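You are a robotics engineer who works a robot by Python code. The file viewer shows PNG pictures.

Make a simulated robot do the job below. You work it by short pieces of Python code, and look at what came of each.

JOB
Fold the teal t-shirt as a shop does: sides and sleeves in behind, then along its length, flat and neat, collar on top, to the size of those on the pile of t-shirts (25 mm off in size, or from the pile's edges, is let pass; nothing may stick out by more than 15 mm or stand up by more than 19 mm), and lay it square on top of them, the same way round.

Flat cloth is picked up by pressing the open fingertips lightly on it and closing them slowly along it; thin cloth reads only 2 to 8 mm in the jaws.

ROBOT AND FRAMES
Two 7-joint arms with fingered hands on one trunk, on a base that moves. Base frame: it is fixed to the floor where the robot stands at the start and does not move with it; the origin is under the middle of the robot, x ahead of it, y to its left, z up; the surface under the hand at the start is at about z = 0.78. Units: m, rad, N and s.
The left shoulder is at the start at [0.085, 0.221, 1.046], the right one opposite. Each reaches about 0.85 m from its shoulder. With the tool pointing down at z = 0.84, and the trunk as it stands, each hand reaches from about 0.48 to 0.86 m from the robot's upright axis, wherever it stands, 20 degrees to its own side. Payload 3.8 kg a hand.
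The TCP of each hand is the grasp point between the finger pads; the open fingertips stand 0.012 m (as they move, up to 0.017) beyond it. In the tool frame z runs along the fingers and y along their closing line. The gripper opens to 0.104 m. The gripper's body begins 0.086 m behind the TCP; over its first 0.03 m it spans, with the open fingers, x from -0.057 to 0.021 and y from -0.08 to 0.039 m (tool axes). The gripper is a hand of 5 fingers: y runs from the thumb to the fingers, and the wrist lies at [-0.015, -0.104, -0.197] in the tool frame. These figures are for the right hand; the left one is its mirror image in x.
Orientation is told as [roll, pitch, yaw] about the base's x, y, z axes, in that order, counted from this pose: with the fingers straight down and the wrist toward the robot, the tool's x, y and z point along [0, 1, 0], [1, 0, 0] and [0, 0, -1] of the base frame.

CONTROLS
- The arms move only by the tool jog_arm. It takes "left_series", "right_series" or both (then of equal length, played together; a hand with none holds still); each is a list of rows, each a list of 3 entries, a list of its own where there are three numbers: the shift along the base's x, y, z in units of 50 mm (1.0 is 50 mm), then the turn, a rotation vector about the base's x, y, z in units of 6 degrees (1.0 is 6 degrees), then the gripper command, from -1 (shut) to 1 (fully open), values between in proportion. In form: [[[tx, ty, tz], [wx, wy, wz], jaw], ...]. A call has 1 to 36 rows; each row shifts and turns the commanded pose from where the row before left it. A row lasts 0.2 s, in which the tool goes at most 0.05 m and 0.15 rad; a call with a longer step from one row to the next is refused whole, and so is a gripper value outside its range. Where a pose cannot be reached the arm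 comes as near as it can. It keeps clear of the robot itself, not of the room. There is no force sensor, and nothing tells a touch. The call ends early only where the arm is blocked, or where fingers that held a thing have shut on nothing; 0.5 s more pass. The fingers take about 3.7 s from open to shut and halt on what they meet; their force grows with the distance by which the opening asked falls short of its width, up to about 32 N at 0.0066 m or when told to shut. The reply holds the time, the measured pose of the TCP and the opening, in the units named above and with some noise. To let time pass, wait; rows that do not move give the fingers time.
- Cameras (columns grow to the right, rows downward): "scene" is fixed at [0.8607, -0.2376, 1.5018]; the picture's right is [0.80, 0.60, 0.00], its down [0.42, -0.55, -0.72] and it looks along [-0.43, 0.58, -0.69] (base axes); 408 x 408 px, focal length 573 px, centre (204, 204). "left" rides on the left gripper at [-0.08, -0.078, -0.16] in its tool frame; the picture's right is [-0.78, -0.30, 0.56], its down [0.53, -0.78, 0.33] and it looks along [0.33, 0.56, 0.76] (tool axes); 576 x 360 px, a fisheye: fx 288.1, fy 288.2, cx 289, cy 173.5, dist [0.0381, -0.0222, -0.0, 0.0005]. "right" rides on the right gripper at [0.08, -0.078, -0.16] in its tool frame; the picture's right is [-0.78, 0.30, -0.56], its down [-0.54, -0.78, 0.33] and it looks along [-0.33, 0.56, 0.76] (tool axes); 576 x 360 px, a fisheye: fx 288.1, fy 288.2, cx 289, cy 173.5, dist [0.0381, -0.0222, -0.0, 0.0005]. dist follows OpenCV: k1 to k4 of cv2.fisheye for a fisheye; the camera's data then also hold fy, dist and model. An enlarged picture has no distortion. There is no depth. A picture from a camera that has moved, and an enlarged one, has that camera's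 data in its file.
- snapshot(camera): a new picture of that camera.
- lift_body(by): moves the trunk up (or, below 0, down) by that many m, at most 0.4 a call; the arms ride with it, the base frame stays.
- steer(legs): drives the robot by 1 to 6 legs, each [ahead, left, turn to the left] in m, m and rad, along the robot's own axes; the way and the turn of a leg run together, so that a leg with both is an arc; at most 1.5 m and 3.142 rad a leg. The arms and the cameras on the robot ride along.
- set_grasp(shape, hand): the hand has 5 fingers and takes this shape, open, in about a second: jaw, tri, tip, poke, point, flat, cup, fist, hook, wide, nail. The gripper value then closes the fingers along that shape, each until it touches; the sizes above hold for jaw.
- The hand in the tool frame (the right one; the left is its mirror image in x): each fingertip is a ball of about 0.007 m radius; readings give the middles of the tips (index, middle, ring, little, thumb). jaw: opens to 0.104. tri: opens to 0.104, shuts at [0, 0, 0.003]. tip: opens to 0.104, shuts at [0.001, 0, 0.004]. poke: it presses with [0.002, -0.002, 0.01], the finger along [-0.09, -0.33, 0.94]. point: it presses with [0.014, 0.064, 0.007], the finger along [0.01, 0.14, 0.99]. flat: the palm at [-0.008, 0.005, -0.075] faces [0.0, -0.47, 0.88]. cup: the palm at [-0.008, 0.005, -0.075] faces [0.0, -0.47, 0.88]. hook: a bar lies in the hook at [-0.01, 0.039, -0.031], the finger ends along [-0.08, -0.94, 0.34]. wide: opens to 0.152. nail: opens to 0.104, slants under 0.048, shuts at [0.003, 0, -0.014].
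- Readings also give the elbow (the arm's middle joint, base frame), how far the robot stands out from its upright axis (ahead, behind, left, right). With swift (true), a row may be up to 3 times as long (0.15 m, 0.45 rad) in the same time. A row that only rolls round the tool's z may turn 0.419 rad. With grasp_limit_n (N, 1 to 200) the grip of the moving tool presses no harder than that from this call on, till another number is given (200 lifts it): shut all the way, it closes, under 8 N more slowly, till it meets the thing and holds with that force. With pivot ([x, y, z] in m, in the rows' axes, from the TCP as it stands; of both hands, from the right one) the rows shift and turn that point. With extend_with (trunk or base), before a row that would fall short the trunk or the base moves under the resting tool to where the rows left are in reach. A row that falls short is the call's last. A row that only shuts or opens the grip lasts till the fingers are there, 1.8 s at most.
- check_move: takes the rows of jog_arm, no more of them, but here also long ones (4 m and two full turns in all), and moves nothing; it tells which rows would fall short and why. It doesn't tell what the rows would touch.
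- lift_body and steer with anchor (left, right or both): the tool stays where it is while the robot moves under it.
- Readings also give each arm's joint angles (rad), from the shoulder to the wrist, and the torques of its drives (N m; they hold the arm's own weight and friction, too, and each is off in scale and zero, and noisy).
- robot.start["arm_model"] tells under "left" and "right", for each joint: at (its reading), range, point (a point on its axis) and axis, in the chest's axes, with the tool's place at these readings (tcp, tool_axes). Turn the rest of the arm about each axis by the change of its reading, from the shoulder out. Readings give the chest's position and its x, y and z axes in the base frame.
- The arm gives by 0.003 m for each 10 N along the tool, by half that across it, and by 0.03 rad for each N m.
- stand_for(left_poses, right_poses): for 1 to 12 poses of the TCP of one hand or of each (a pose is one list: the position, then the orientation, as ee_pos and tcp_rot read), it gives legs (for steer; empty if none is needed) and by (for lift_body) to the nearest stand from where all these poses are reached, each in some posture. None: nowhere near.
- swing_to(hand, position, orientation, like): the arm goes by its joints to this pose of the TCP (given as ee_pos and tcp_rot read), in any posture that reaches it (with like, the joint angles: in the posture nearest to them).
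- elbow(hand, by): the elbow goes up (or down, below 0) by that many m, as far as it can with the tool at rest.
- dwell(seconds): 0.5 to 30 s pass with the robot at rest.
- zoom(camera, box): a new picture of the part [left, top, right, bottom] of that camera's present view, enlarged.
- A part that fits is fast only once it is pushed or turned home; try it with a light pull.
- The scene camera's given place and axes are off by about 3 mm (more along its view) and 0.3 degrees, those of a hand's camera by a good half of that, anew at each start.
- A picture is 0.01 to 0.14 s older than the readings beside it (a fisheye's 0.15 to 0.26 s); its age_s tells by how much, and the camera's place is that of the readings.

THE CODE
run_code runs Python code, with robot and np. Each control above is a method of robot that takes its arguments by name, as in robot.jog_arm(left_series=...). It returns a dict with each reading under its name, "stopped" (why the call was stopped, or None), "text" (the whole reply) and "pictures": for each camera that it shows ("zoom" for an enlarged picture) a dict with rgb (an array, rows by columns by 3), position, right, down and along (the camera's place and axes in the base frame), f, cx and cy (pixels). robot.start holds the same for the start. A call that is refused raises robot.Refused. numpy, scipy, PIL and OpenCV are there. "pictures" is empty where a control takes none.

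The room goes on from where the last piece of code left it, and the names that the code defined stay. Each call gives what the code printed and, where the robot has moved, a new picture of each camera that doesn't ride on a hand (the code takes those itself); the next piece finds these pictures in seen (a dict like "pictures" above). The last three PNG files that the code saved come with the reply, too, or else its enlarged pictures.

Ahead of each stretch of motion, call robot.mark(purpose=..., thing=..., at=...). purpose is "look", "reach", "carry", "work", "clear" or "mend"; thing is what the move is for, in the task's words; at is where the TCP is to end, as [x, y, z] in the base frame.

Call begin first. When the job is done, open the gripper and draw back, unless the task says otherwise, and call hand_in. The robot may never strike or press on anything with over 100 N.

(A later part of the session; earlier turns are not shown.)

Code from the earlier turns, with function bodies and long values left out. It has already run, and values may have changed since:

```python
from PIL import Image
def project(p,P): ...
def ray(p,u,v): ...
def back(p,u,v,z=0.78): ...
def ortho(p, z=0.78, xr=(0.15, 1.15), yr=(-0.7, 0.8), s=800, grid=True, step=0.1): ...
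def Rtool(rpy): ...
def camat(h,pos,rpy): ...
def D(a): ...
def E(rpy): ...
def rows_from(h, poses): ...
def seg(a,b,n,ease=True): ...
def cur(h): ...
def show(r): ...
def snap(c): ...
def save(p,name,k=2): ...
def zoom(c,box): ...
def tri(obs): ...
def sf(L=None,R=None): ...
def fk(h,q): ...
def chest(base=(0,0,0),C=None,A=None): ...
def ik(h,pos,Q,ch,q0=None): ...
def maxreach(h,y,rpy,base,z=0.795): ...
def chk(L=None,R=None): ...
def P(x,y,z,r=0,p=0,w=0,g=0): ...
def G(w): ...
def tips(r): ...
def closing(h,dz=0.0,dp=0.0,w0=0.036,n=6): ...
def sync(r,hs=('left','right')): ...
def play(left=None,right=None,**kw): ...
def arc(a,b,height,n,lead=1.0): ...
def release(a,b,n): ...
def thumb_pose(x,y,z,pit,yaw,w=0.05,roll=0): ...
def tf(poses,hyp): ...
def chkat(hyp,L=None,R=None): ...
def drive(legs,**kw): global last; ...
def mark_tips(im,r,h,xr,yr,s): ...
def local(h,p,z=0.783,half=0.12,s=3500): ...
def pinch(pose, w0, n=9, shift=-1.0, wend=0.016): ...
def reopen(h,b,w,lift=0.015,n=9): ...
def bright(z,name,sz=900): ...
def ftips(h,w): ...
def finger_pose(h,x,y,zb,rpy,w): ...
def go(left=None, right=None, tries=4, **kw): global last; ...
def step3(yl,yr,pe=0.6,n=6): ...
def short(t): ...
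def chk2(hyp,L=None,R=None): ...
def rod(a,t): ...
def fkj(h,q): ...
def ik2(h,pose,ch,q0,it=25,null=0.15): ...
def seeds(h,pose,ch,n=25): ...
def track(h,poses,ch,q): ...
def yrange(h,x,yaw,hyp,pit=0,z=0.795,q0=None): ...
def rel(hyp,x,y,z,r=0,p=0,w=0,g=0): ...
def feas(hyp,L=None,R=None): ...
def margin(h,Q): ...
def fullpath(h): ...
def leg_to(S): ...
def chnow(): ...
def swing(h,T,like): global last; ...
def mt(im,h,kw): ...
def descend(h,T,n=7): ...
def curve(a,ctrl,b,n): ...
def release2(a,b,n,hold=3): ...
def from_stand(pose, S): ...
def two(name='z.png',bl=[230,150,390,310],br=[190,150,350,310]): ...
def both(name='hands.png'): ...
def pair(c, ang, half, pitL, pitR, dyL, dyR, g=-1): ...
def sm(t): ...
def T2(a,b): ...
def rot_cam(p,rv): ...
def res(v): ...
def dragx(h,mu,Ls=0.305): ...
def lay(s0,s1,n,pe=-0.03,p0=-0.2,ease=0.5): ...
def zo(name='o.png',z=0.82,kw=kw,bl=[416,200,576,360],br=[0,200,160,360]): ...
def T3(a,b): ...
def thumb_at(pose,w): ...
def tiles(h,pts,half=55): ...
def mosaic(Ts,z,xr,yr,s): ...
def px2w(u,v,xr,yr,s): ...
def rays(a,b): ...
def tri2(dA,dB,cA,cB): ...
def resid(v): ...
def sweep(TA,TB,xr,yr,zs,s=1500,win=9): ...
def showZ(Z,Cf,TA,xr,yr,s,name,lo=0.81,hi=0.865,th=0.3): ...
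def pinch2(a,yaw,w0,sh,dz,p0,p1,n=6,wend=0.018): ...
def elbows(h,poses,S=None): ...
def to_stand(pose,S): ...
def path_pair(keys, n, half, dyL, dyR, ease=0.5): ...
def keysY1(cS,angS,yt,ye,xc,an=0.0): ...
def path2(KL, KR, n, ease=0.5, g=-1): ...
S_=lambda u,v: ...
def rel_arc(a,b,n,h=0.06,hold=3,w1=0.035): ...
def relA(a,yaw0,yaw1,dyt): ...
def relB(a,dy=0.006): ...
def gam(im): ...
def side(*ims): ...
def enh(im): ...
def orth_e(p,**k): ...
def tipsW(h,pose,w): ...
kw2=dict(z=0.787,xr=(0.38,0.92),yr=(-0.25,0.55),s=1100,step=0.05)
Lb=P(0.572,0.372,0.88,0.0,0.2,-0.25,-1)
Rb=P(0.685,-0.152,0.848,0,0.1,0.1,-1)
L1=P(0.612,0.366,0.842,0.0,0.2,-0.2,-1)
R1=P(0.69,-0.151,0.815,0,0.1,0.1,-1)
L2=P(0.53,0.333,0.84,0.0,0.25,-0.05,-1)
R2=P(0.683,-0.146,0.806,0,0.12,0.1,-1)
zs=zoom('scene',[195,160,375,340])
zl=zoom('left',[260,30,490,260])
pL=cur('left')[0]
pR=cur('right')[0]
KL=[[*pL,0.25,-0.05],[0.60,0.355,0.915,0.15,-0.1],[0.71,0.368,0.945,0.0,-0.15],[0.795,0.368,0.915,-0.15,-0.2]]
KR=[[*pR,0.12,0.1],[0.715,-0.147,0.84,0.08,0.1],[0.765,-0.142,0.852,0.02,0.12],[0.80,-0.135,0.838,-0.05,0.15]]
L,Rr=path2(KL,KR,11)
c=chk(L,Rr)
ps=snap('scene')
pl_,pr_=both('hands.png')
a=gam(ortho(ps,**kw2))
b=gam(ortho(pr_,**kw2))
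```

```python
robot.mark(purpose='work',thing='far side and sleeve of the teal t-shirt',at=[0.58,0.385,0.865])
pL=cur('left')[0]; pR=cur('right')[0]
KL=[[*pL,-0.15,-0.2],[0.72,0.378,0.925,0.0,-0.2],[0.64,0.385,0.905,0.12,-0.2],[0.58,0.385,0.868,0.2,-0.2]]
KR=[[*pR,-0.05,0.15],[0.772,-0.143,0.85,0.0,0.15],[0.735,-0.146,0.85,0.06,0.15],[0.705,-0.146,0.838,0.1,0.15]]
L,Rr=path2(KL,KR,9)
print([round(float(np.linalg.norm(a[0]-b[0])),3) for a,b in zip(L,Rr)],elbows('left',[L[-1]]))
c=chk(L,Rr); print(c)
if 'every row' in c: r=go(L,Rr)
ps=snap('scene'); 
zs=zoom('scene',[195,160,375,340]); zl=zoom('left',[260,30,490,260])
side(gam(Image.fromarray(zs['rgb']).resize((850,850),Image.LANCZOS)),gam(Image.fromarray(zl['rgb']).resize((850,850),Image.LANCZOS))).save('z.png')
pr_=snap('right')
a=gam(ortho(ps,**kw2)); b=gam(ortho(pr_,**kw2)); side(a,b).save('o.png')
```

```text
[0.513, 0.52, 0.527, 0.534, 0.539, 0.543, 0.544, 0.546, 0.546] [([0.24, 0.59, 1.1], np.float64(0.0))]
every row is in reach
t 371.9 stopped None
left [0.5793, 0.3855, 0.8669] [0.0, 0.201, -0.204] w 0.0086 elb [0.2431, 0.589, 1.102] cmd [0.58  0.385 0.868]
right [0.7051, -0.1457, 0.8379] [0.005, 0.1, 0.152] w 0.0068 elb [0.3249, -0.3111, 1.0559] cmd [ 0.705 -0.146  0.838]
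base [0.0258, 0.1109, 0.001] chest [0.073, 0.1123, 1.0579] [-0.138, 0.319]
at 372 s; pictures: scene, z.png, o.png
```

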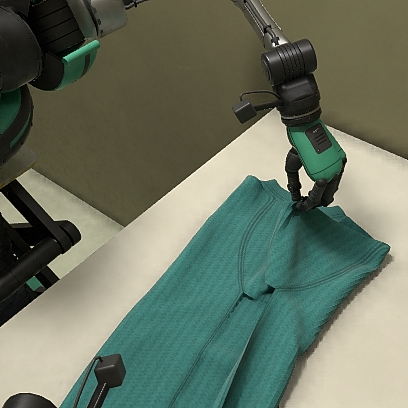

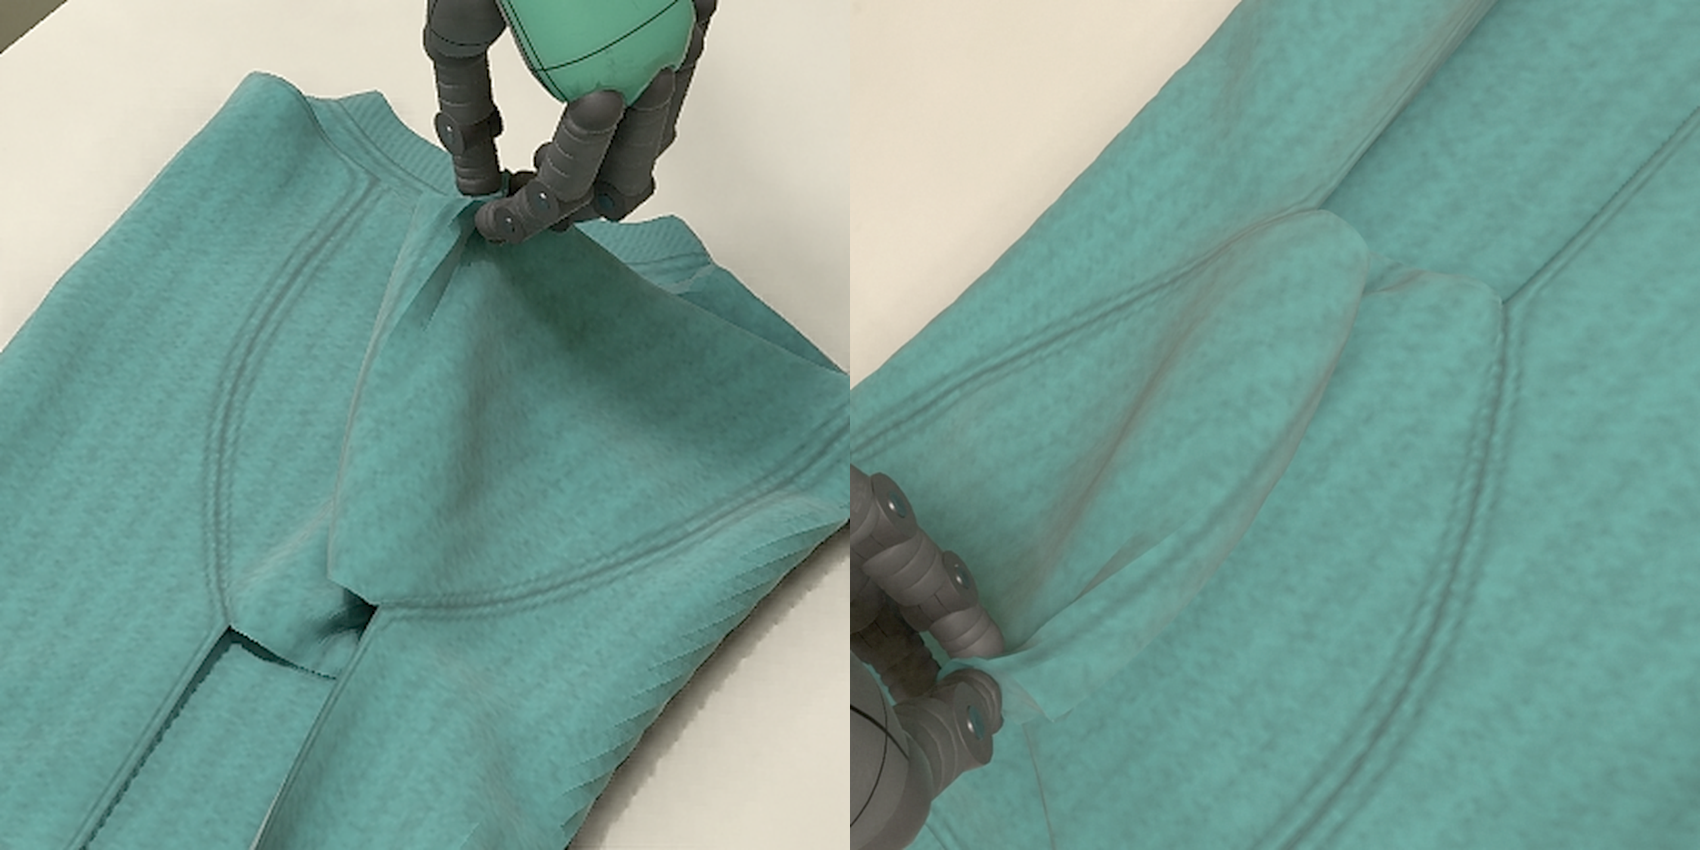

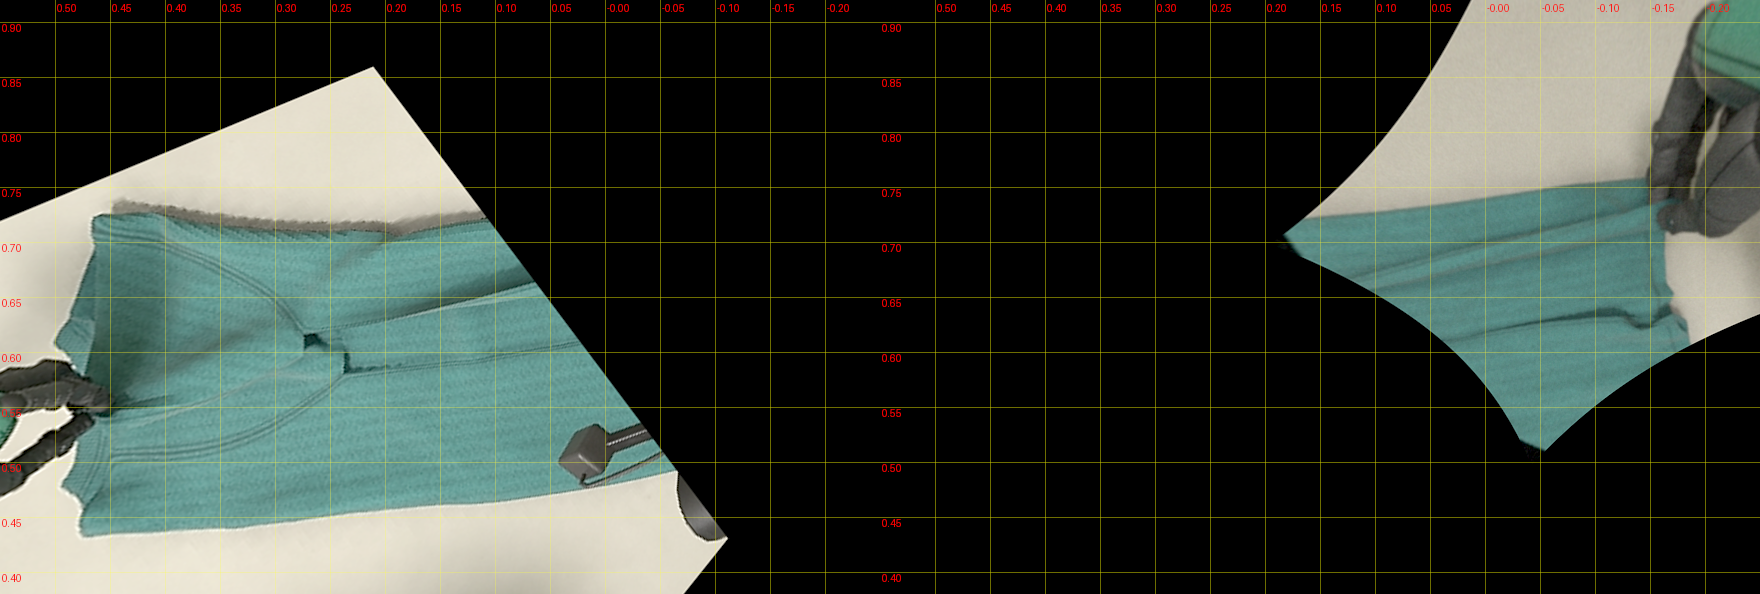

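```python
L1=P(0.622,0.386,0.832,0,0.2,-0.2,-1); R1=P(0.706,-0.147,0.808,0,0.1,0.15,-1)
L=curve(cur('left'),[0.606,0.387,0.857],L1,5); Rr=curve(cur('right'),[0.709,-0.147,0.826],R1,5)
print([round(float(np.linalg.norm(a[0]-b[0])),3) for a,b in zip(L,Rr)])
r=go(L,Rr)
ps=snap('scene'); 
zs=zoom('scene',[215,160,395,340]); zl=zoom('left',[260,30,490,260])
side(gam(Image.fromarray(zs['rgb']).resize((850,850),Image.LANCZOS)),gam(Image.fromarray(zl['rgb']).resize((850,850),Image.LANCZOS))).save('z.png')
pr_=snap('right')
a=gam(ortho(ps,**kw2)); b=gam(ortho(pr_,**kw2)); side(a,b).save('o.png')
```

```text
[0.546, 0.545, 0.543, 0.541, 0.54]
t 373.7 stopped None
left [0.6218, 0.3858, 0.8313] [0.0, 0.204, -0.204] w 0.0086 elb [0.2781, 0.5679, 1.1011] cmd [0.622 0.386 0.832]
right [0.7068, -0.1469, 0.8076] [0.005, 0.101, 0.152] w 0.0068 elb [0.326, -0.3092, 1.0451] cmd [ 0.706 -0.147  0.808]
base [0.0258, 0.1109, 0.001] chest [0.0729, 0.1121, 1.0583] [-0.138, 0.319]
at 374 s; pictures: scene, z.png, o.png
```

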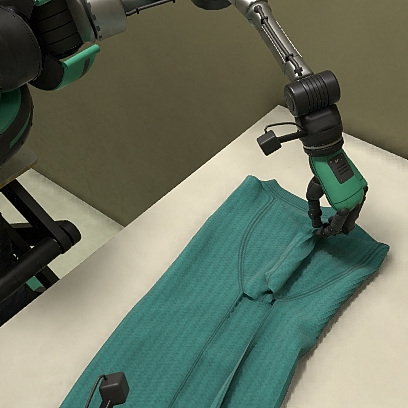

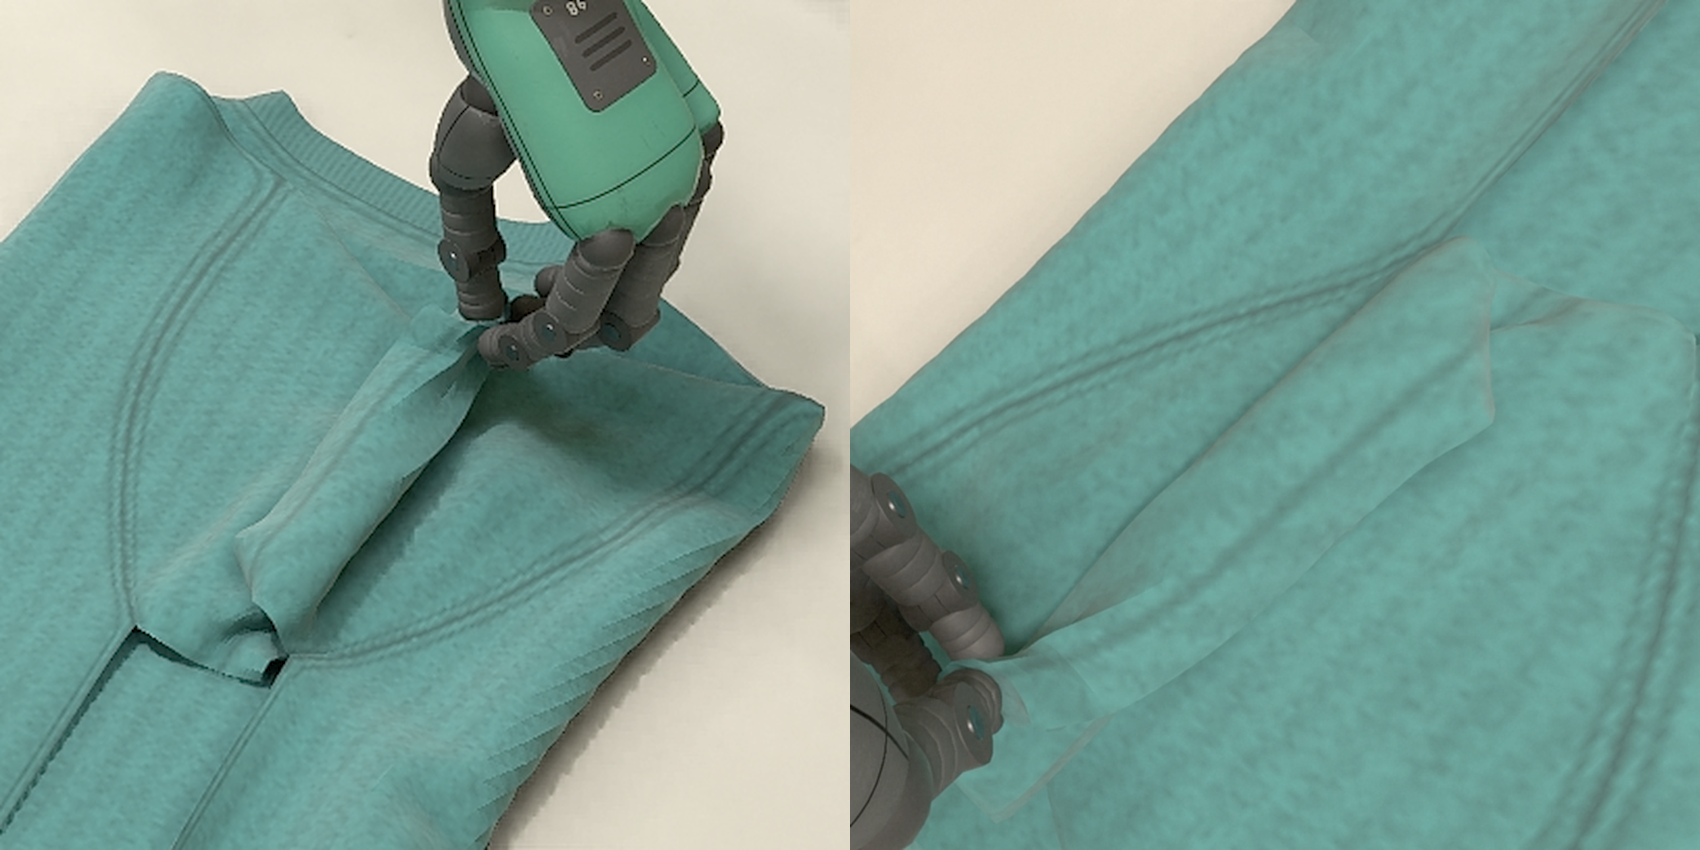

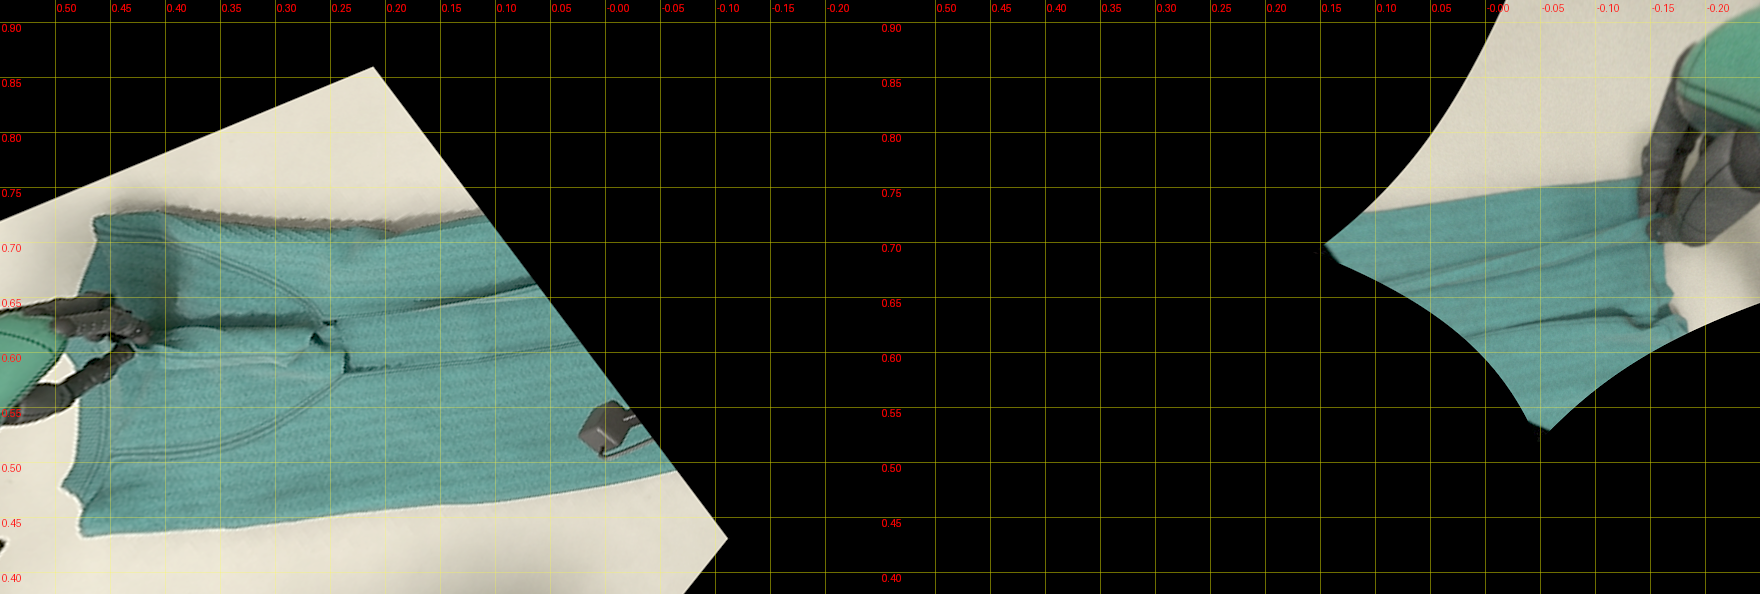

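```python
L2=P(0.528,0.325,0.838,0,0.25,0.05,-1); R2=P(0.703,-0.138,0.805,0,0.12,0.15,-1)
L=curve(cur('left'),[0.585,0.335,0.905],L2,8); Rr=seg(cur('right'),R2,3); Rr+=[R2]*5
print(chk(L,Rr))
r=go(L,Rr)
ps=snap('scene'); 
zs=zoom('scene',[205,160,395,350]); zl=zoom('left',[260,30,490,260])
side(gam(Image.fromarray(zs['rgb']).resize((850,850),Image.LANCZOS)),gam(Image.fromarray(zl['rgb']).resize((850,850),Image.LANCZOS))).save('z.png')
pr_=snap('right')
a=gam(ortho(ps,**kw2)); b=gam(ortho(pr_,**kw2)); side(a,b).save('o.png')
```

```text
every row is in reach
t 375.9 stopped None
left [0.5285, 0.3251, 0.8373] [0.004, 0.251, 0.052] w 0.0086 elb [0.259, 0.5779, 1.1109] cmd [0.528 0.325 0.838]
right [0.7037, -0.1377, 0.8048] [0.003, 0.124, 0.152] w 0.0068 elb [0.331, -0.305, 1.0443] cmd [ 0.703 -0.138  0.805]
base [0.0258, 0.1109, 0.001] chest [0.0733, 0.112, 1.0578] [-0.138, 0.319]
at 376 s; pictures: scene, z.png, o.png
```

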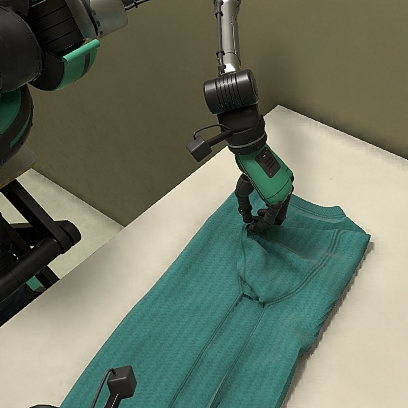

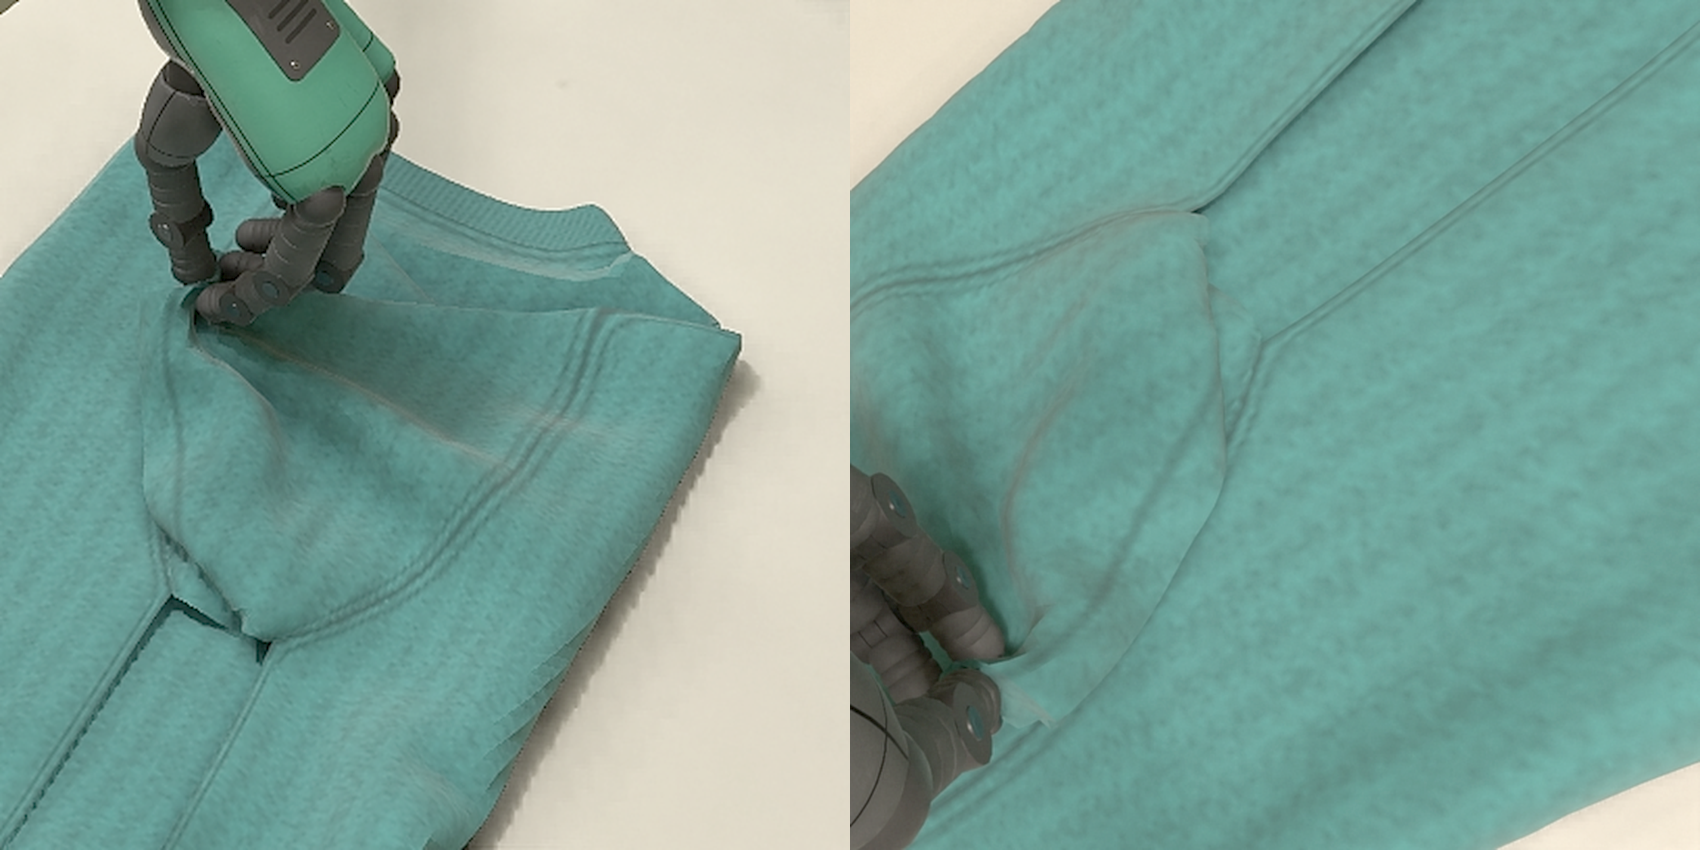

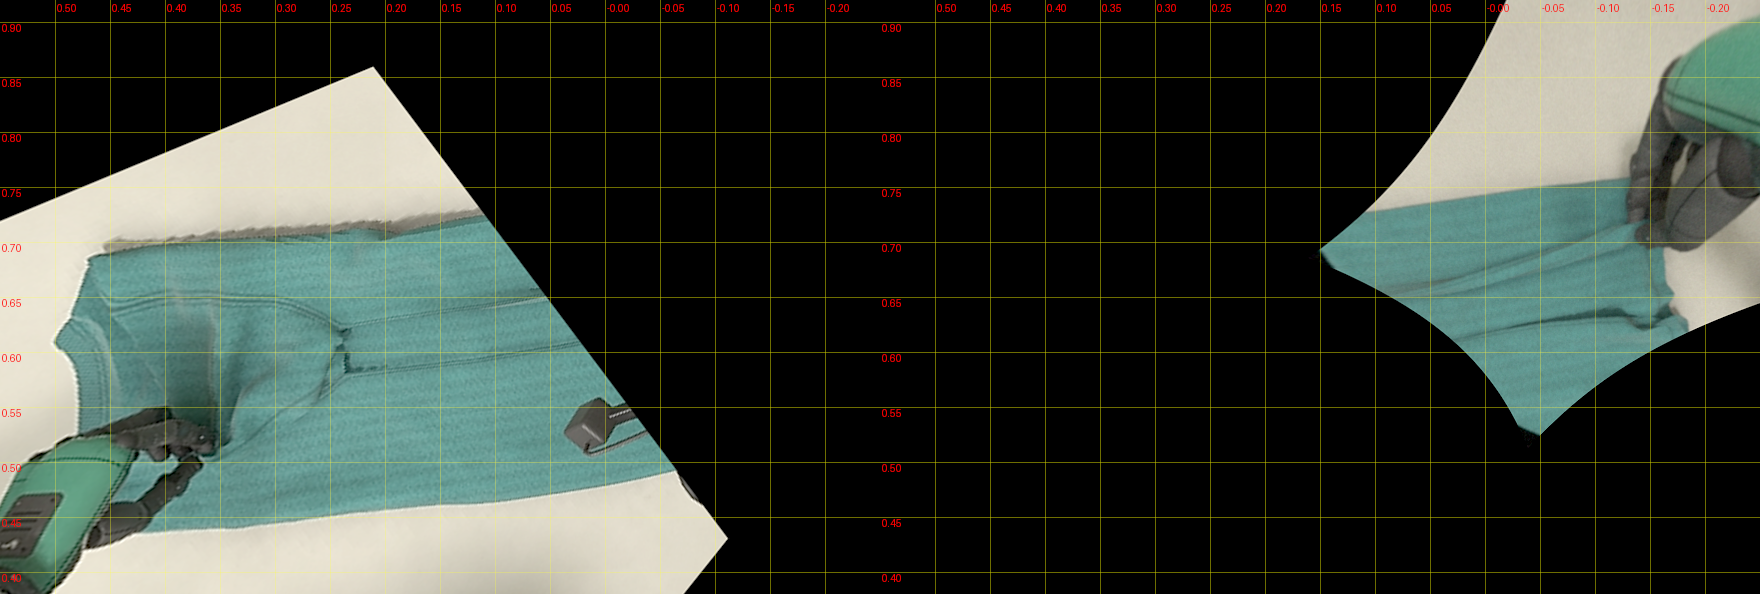

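```python
L2=P(0.527,0.327,0.81,0,0.25,0.05,-1); R2=P(0.701,-0.138,0.802,0,0.15,0.15,-1)
L=seg(cur('left'),L2,3); Rr=seg(cur('right'),R2,3)
r=go(L,Rr)
robot.mark(purpose='clear',thing='far side and sleeve of the teal t-shirt',at=[0.52,0.30,0.93])
bL=P(0.52,0.29,0.93,0,0.0,0.1,G(0.044)); bR=P(0.66,-0.17,0.92,0,-0.05,0.3,G(0.044))
L=rel_arc(L2,bL,7,h=0.04,w1=0.032); Rr=rel_arc(R2,bR,7,h=0.04,w1=0.035)
print(chk(L,Rr))
r=go(L,Rr)
ps=snap('scene'); save(ps,'s.png',3)
pl_,pr_=both('hands.png')
a=gam(ortho(ps,**kw2)); b=gam(ortho(pr_,**kw2)); side(a,b).save('o.png')
```

```text
t 377.1 stopped None
left [0.5268, 0.3272, 0.8095] [0.002, 0.253, 0.051] w 0.0086 elb [0.2621, 0.5782, 1.1048] cmd [0.527 0.327 0.81 ]
right [0.7015, -0.1376, 0.802] [0.002, 0.15, 0.15] w 0.0068 elb [0.333, -0.3011, 1.0439] cmd [ 0.701 -0.138  0.802]
base [0.0258, 0.1109, 0.001] chest [0.0726, 0.1122, 1.0591] [-0.138, 0.319]
every row is in reach
t 380.6 stopped None
left [0.5196, 0.2897, 0.9293] [0.0, -0.003, 0.099] w 0.044 elb [0.245, 0.5771, 1.1409] cmd [0.52 0.29 0.93]
right [0.6602, -0.1699, 0.9199] [0.0, -0.047, 0.3] w 0.0432 elb [0.262, -0.36, 1.0689] cmd [ 0.66 -0.17  0.92]
base [0.0258, 0.1109, 0.001] chest [0.0734, 0.1119, 1.0574] [-0.138, 0.319]
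at 381 s; pictures: scene, s.png, hands.png, o.png
```

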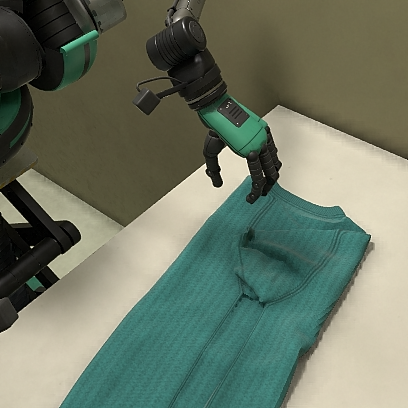

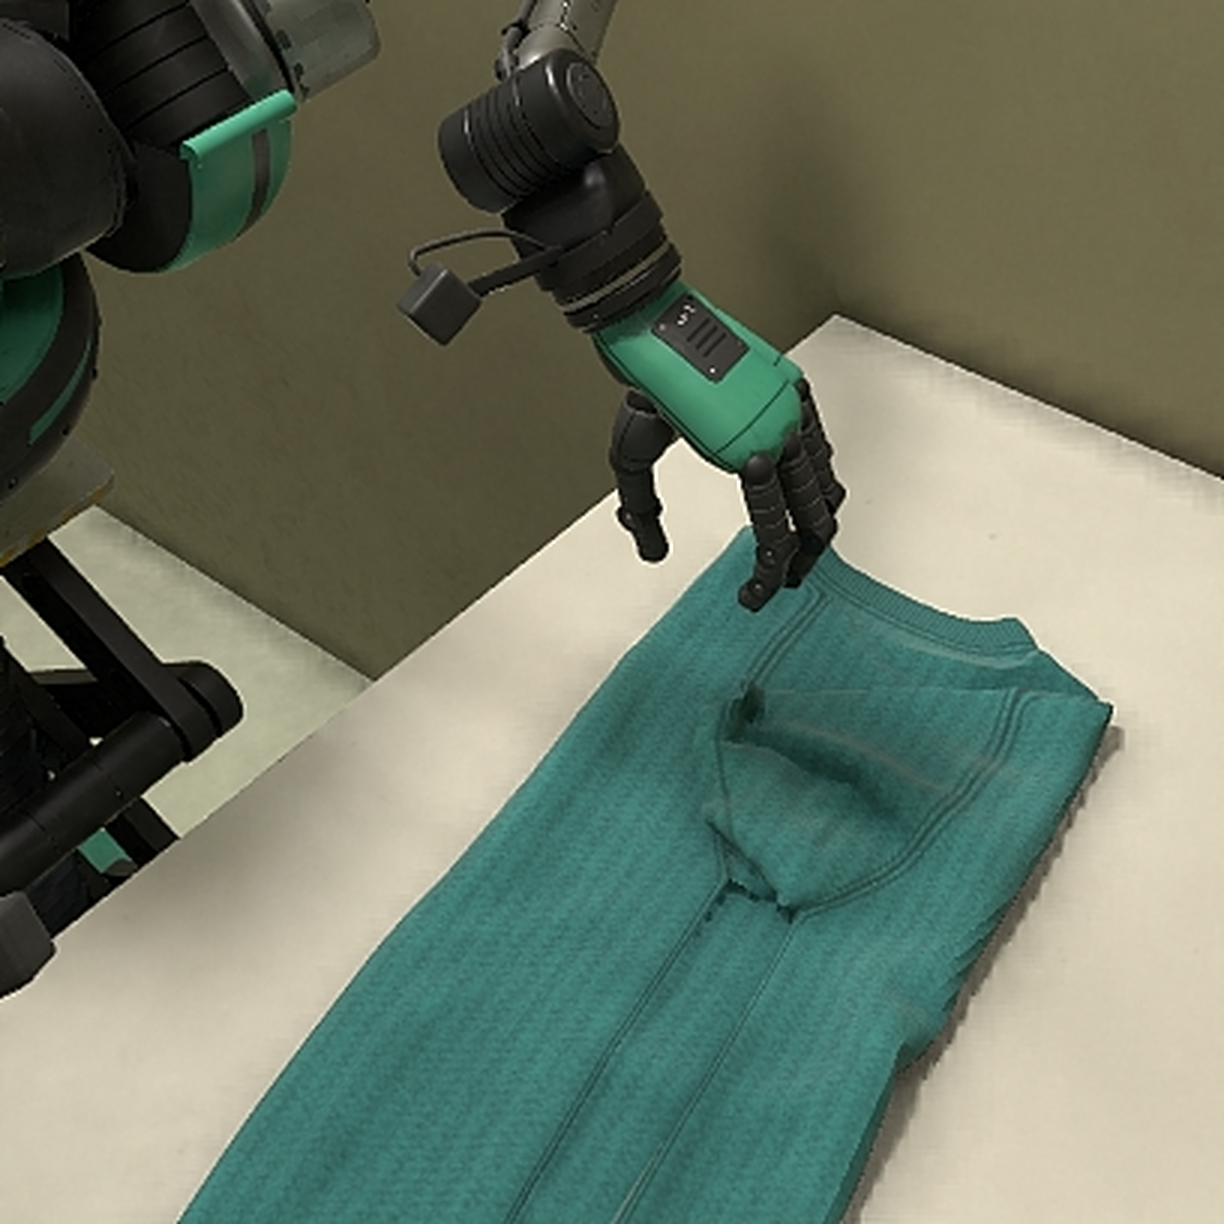

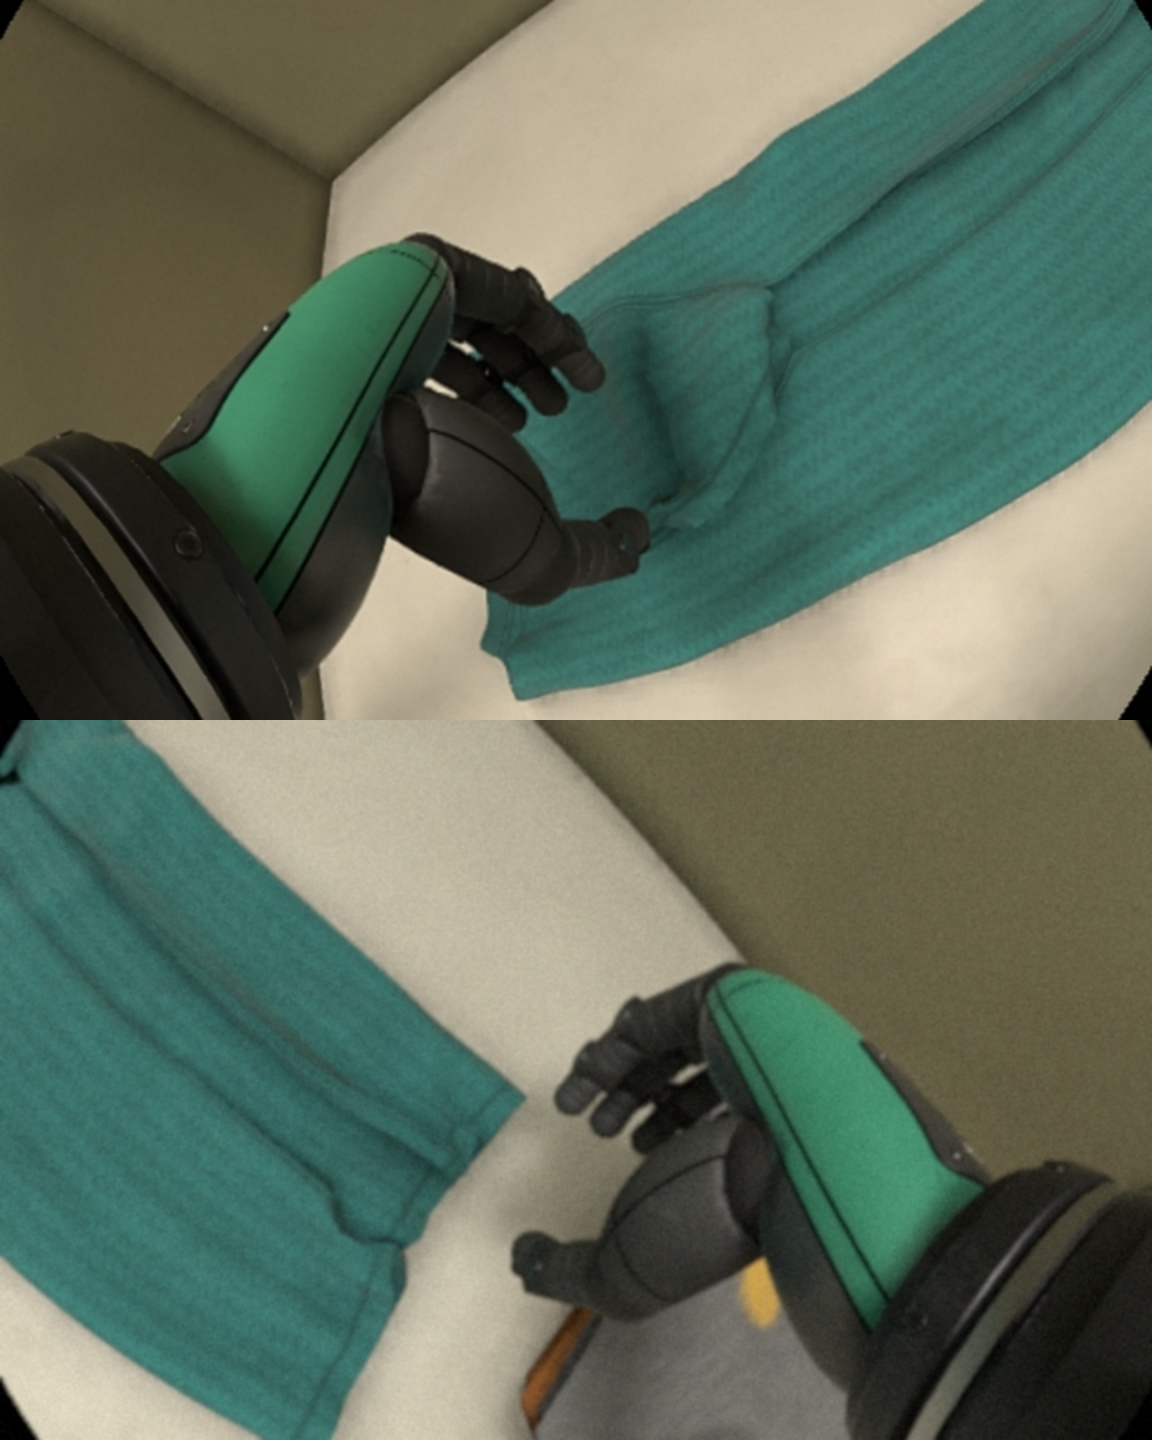

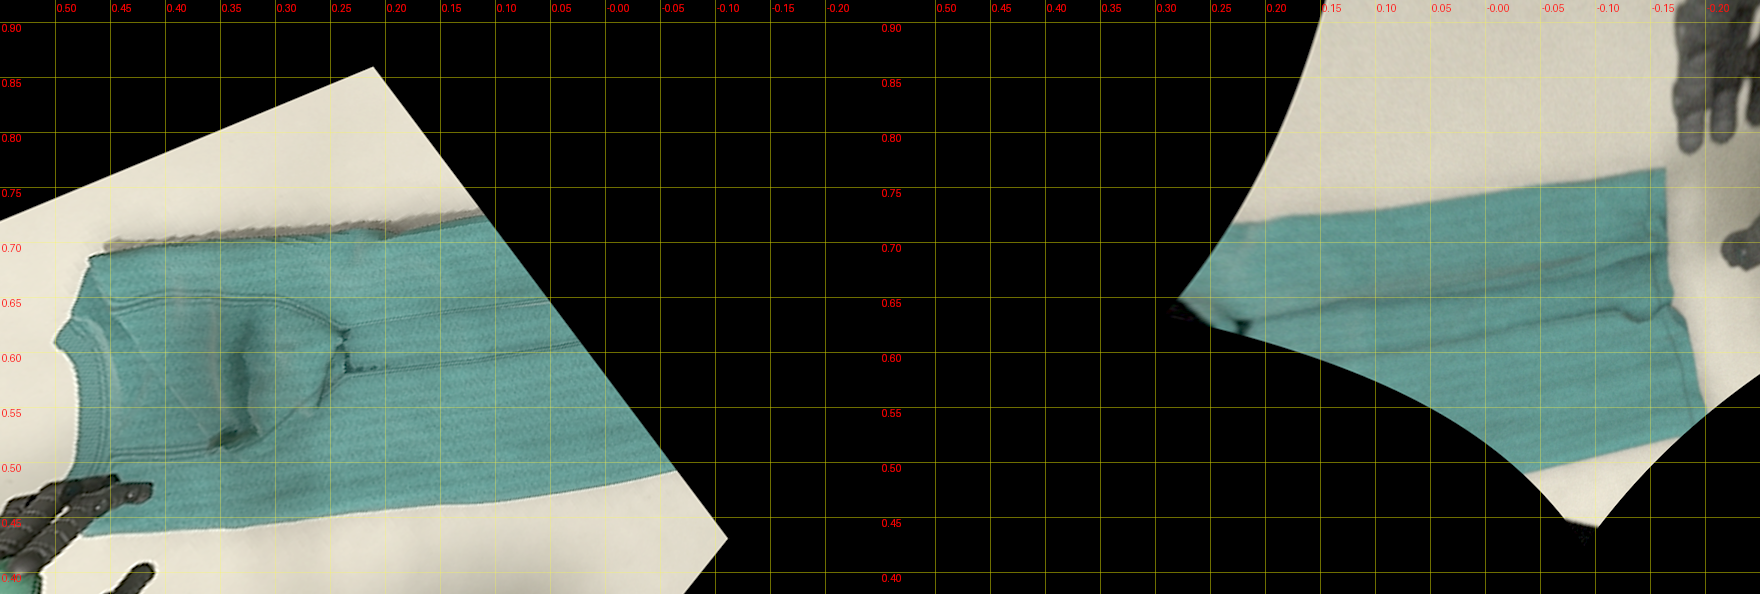

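```python
zs=zoom('scene',[220,210,330,320]); zl=zoom('left',[280,130,420,270])
side(gam(Image.fromarray(zs['rgb']).resize((850,850),Image.LANCZOS)),gam(Image.fromarray(zl['rgb']).resize((850,850),Image.LANCZOS))).save('z.png')
zr=zoom('right',[100,170,290,360]); bright(zr,'z1.png',1000)
```

```text
at 381 s; pictures: z.png, z1.png
```

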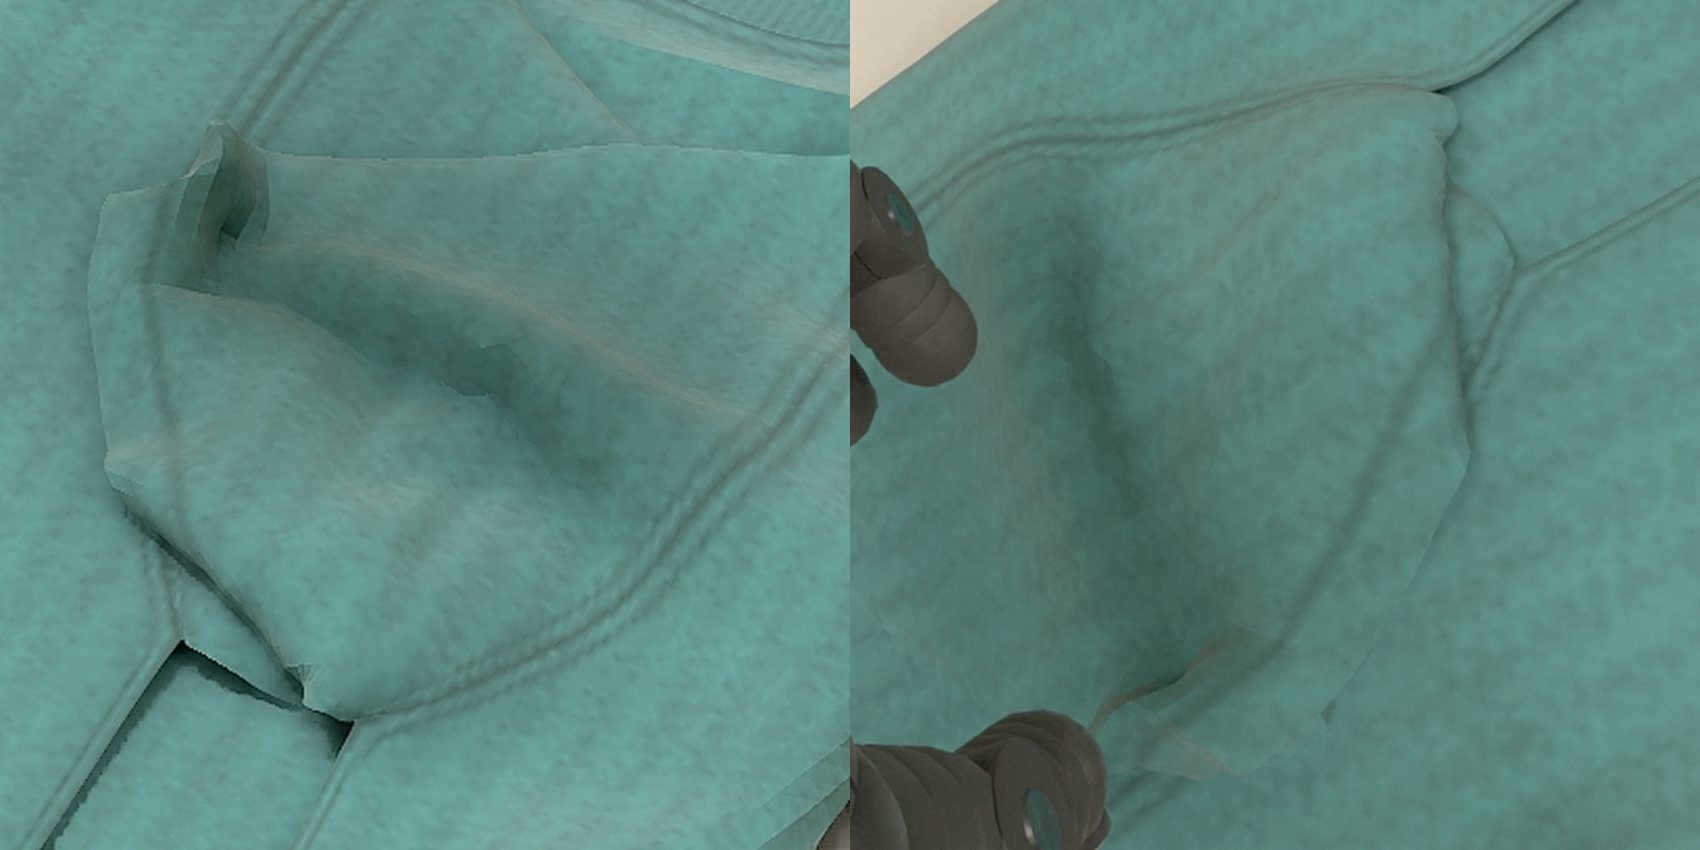

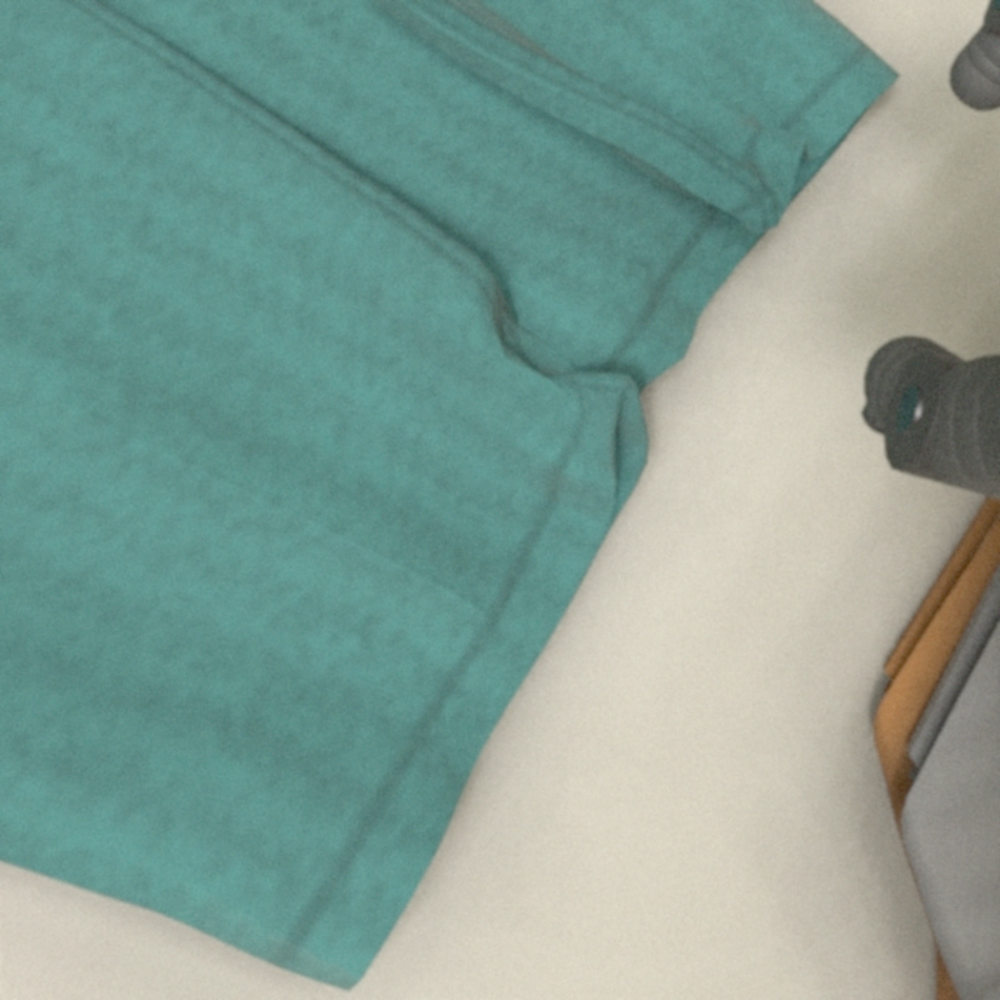

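```python
k=576/1000
for nm,(u,v) in dict(nearc=(352,988),farc=(898,74),h1=(480,750),h2=(600,550),h3=(690,350),h4=(780,225),nseam=(635,380),fseam=(775,225)).items(): print(nm,np.round(back(zr,u*k,v*k,0.789),3))
for i in range(1,9): print(i,globals().get('S%d'%i))
def PR(x,y,z,lean,pit,yaw,g): return (np.array([x,y,z],float),E([lean,pit,yaw]),g)
for S in [(0.10,-0.26,0.66),(0.10,-0.30,0.66),(0.12,-0.30,0.8),(0.06,-0.28,0.5),(0.14,-0.32,0.7)]:
    for yl,yr_ in [(1.1,1.5),(1.35,1.6)]:
        TL=P(0.558,-0.185,0.794,0,-0.12,yl,0); TR=P(0.735,-0.16,0.794,0,-0.12,yr_,0)
        UL=P(0.53,0.0,1.0,0,-0.12,yl,0); UR=P(0.74,0.025,1.0,0,-0.12,yr_,0)
        print(S,yl,yr_,elbows('left',[P(0.558,-0.185,0.88,0,-0.12,yl,0),TL,UL],S),elbows('right',[P(0.735,-0.16,0.88,0,-0.12,yr_,0),TR,UR],S))
```

```text
nearc [ 0.529 -0.204  0.789]
farc [ 0.766 -0.164  0.789]
h1 [ 0.567 -0.194  0.789]
h2 [ 0.609 -0.187  0.789]
h3 [ 0.656 -0.172  0.789]
h4 [ 0.699 -0.168  0.789]
nseam [ 0.642 -0.166  0.789]
fseam [ 0.698 -0.167  0.789]
1 (0.1, -0.22, 0.65)
2 [(array([0.656 , 0.3402, 0.8011]), Rotation.from_matrix(array([[ 0.7302, -0.6816, -0.0472],
                            [ 0.6802,  0.7317, -0.044 ],
                            [ 0.0645,  0.    ,  0.9979]])), np.float64(-1.0)), (array([0.663 , 0.3448, 0.8064]), Rotation.from_matrix(array([[ 0.729 , -0.6816, -0.0624],
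                            [ 0.6792,  0.7317, -0.0582],
                            [ 0.0853,  0.    ,  0.9964]])), np.float64(-1.0)), (array([0.668, 0.348, 0.81 ]), Rotation.from_matrix(array([[ 0.728 , -0.6816, -0.073 ],
                            [ 0.6782,  0.7317, -0.0681],
                            [ 0.0998,  0.    ,  0.995 ]])), np.float64(-1.0))]
3 (0.18, -0.07, -0.22)
4 (0.1, 0.08, 0.66)
5 (0.1, -0.02, 0.66)
6 (0.0957, -0.26, 0.661)
7 (0.1, 0.02, 0.64)
8 (-0.03, 0.11, 0.0)
(0.1, -0.26, 0.66) 1.1 1.5 [([0.32, 0.03, 1.07], np.float64(0.023)), ([0.31, 0.02, 0.98], np.float64(0.022)), ([0.24, 0.14, 1.15], np.float64(0.0))] [([0.54, -0.55, 1.05], np.float64(0.0)), ([0.55, -0.55, 1.03], np.float64(0.0)), ([0.59, -0.38, 1.09], np.float64(0.0))]
(0.1, -0.26, 0.66) 1.35 1.6 [([0.32, 0.02, 1.09], np.float64(0.043)), ([0.32, 0.02, 1.01], np.float64(0.044)), ([0.25, 0.11, 1.18], np.float64(0.0))] [([0.55, -0.54, 1.05], np.float64(0.0)), ([0.55, -0.54, 1.03], np.float64(0.0)), ([0.59, -0.37, 1.09], np.float64(0.0))]
(0.1, -0.3, 0.66) 1.1 1.5 [([0.31, -0.02, 1.13], np.float64(0.0)), ([0.32, -0.01, 1.03], np.float64(0.0)), ([0.23, 0.12, 1.14], np.float64(0.0))] [([0.56, -0.56, 1.05], np.float64(0.0)), ([0.56, -0.56, 1.03], np.float64(0.0)), ([0.59, -0.38, 1.1], np.float64(0.0))]
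(0.1, -0.3, 0.66) 1.35 1.6 [([0.32, -0.02, 1.1], np.float64(0.018)), ([0.3, -0.03, 0.95], np.float64(0.06)), ([0.24, 0.09, 1.18], np.float64(0.0))] [([0.56, -0.56, 1.05], np.float64(0.0)), ([0.56, -0.55, 1.03], np.float64(0.0)), ([0.59, -0.37, 1.1], np.float64(0.0))]
(0.12, -0.3, 0.8) 1.1 1.5 [([0.3, 0.01, 1.05], np.float64(0.023)), ([0.29, 0.0, 0.96], np.float64(0.021)), ([0.22, 0.11, 1.13], np.float64(0.0))] [([0.57, -0.57, 1.05], np.float64(0.0)), ([0.57, -0.57, 1.04], np.float64(0.0)), ([0.63, -0.4, 1.09], np.float64(0.0))]
(0.12, -0.3, 0.8) 1.35 1.6 [([0.3, 0.01, 1.08], np.float64(0.044)), ([0.3, 0.01, 1.03], np.float64(0.072)), ([0.23, 0.08, 1.17], np.float64(0.0))] [([0.58, -0.56, 1.05], np.float64(0.0)), ([0.58, -0.56, 1.04], np.float64(0.0)), ([0.63, -0.39, 1.09], np.float64(0.0))]
(0.06, -0.28, 0.5) 1.1 1.5 [([0.3, -0.03, 1.15], np.float64(0.0)), ([0.32, -0.03, 1.09], np.float64(0.0)), ([0.22, 0.12, 1.2], np.float64(0.0))] [([0.52, -0.53, 1.04], np.float64(0.0)), ([0.52, -0.53, 1.01], np.float64(0.0)), ([0.5, -0.31, 1.11], np.float64(0.0))]
(0.06, -0.28, 0.5) 1.35 1.6 [([0.32, -0.03, 1.1], np.float64(0.01)), ([0.32, -0.04, 0.99], np.float64(0.029)), ([0.24, 0.1, 1.18], np.float64(0.0))] [([0.52, -0.52, 1.04], np.float64(0.0)), ([0.52, -0.52, 1.01], np.float64(0.0)), ([0.47, -0.27, 1.11], np.float64(0.005))]
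(0.14, -0.32, 0.7) 1.1 1.5 [([0.32, -0.03, 1.17], np.float64(0.0)), ([0.34, -0.03, 1.11], np.float64(0.0)), ([0.21, 0.1, 1.21], np.float64(0.0))] [([0.6, -0.58, 1.05], np.float64(0.0)), ([0.6, -0.58, 1.03], np.float64(0.0)), ([0.64, -0.4, 1.1], np.float64(0.0))]
(0.14, -0.32, 0.7) 1.35 1.6 [([0.34, -0.03, 1.11], np.float64(0.003)), ([0.35, -0.03, 1.03], np.float64(0.017)), ([0.24, 0.1, 1.18], np.float64(0.0))] [([0.6, -0.58, 1.05], np.float64(0.0)), ([0.6, -0.58, 1.03], np.float64(0.0)), ([0.63, -0.39, 1.1], np.float64(0.0))]
at 381 s; pictures: none, as the robot has not moved
```

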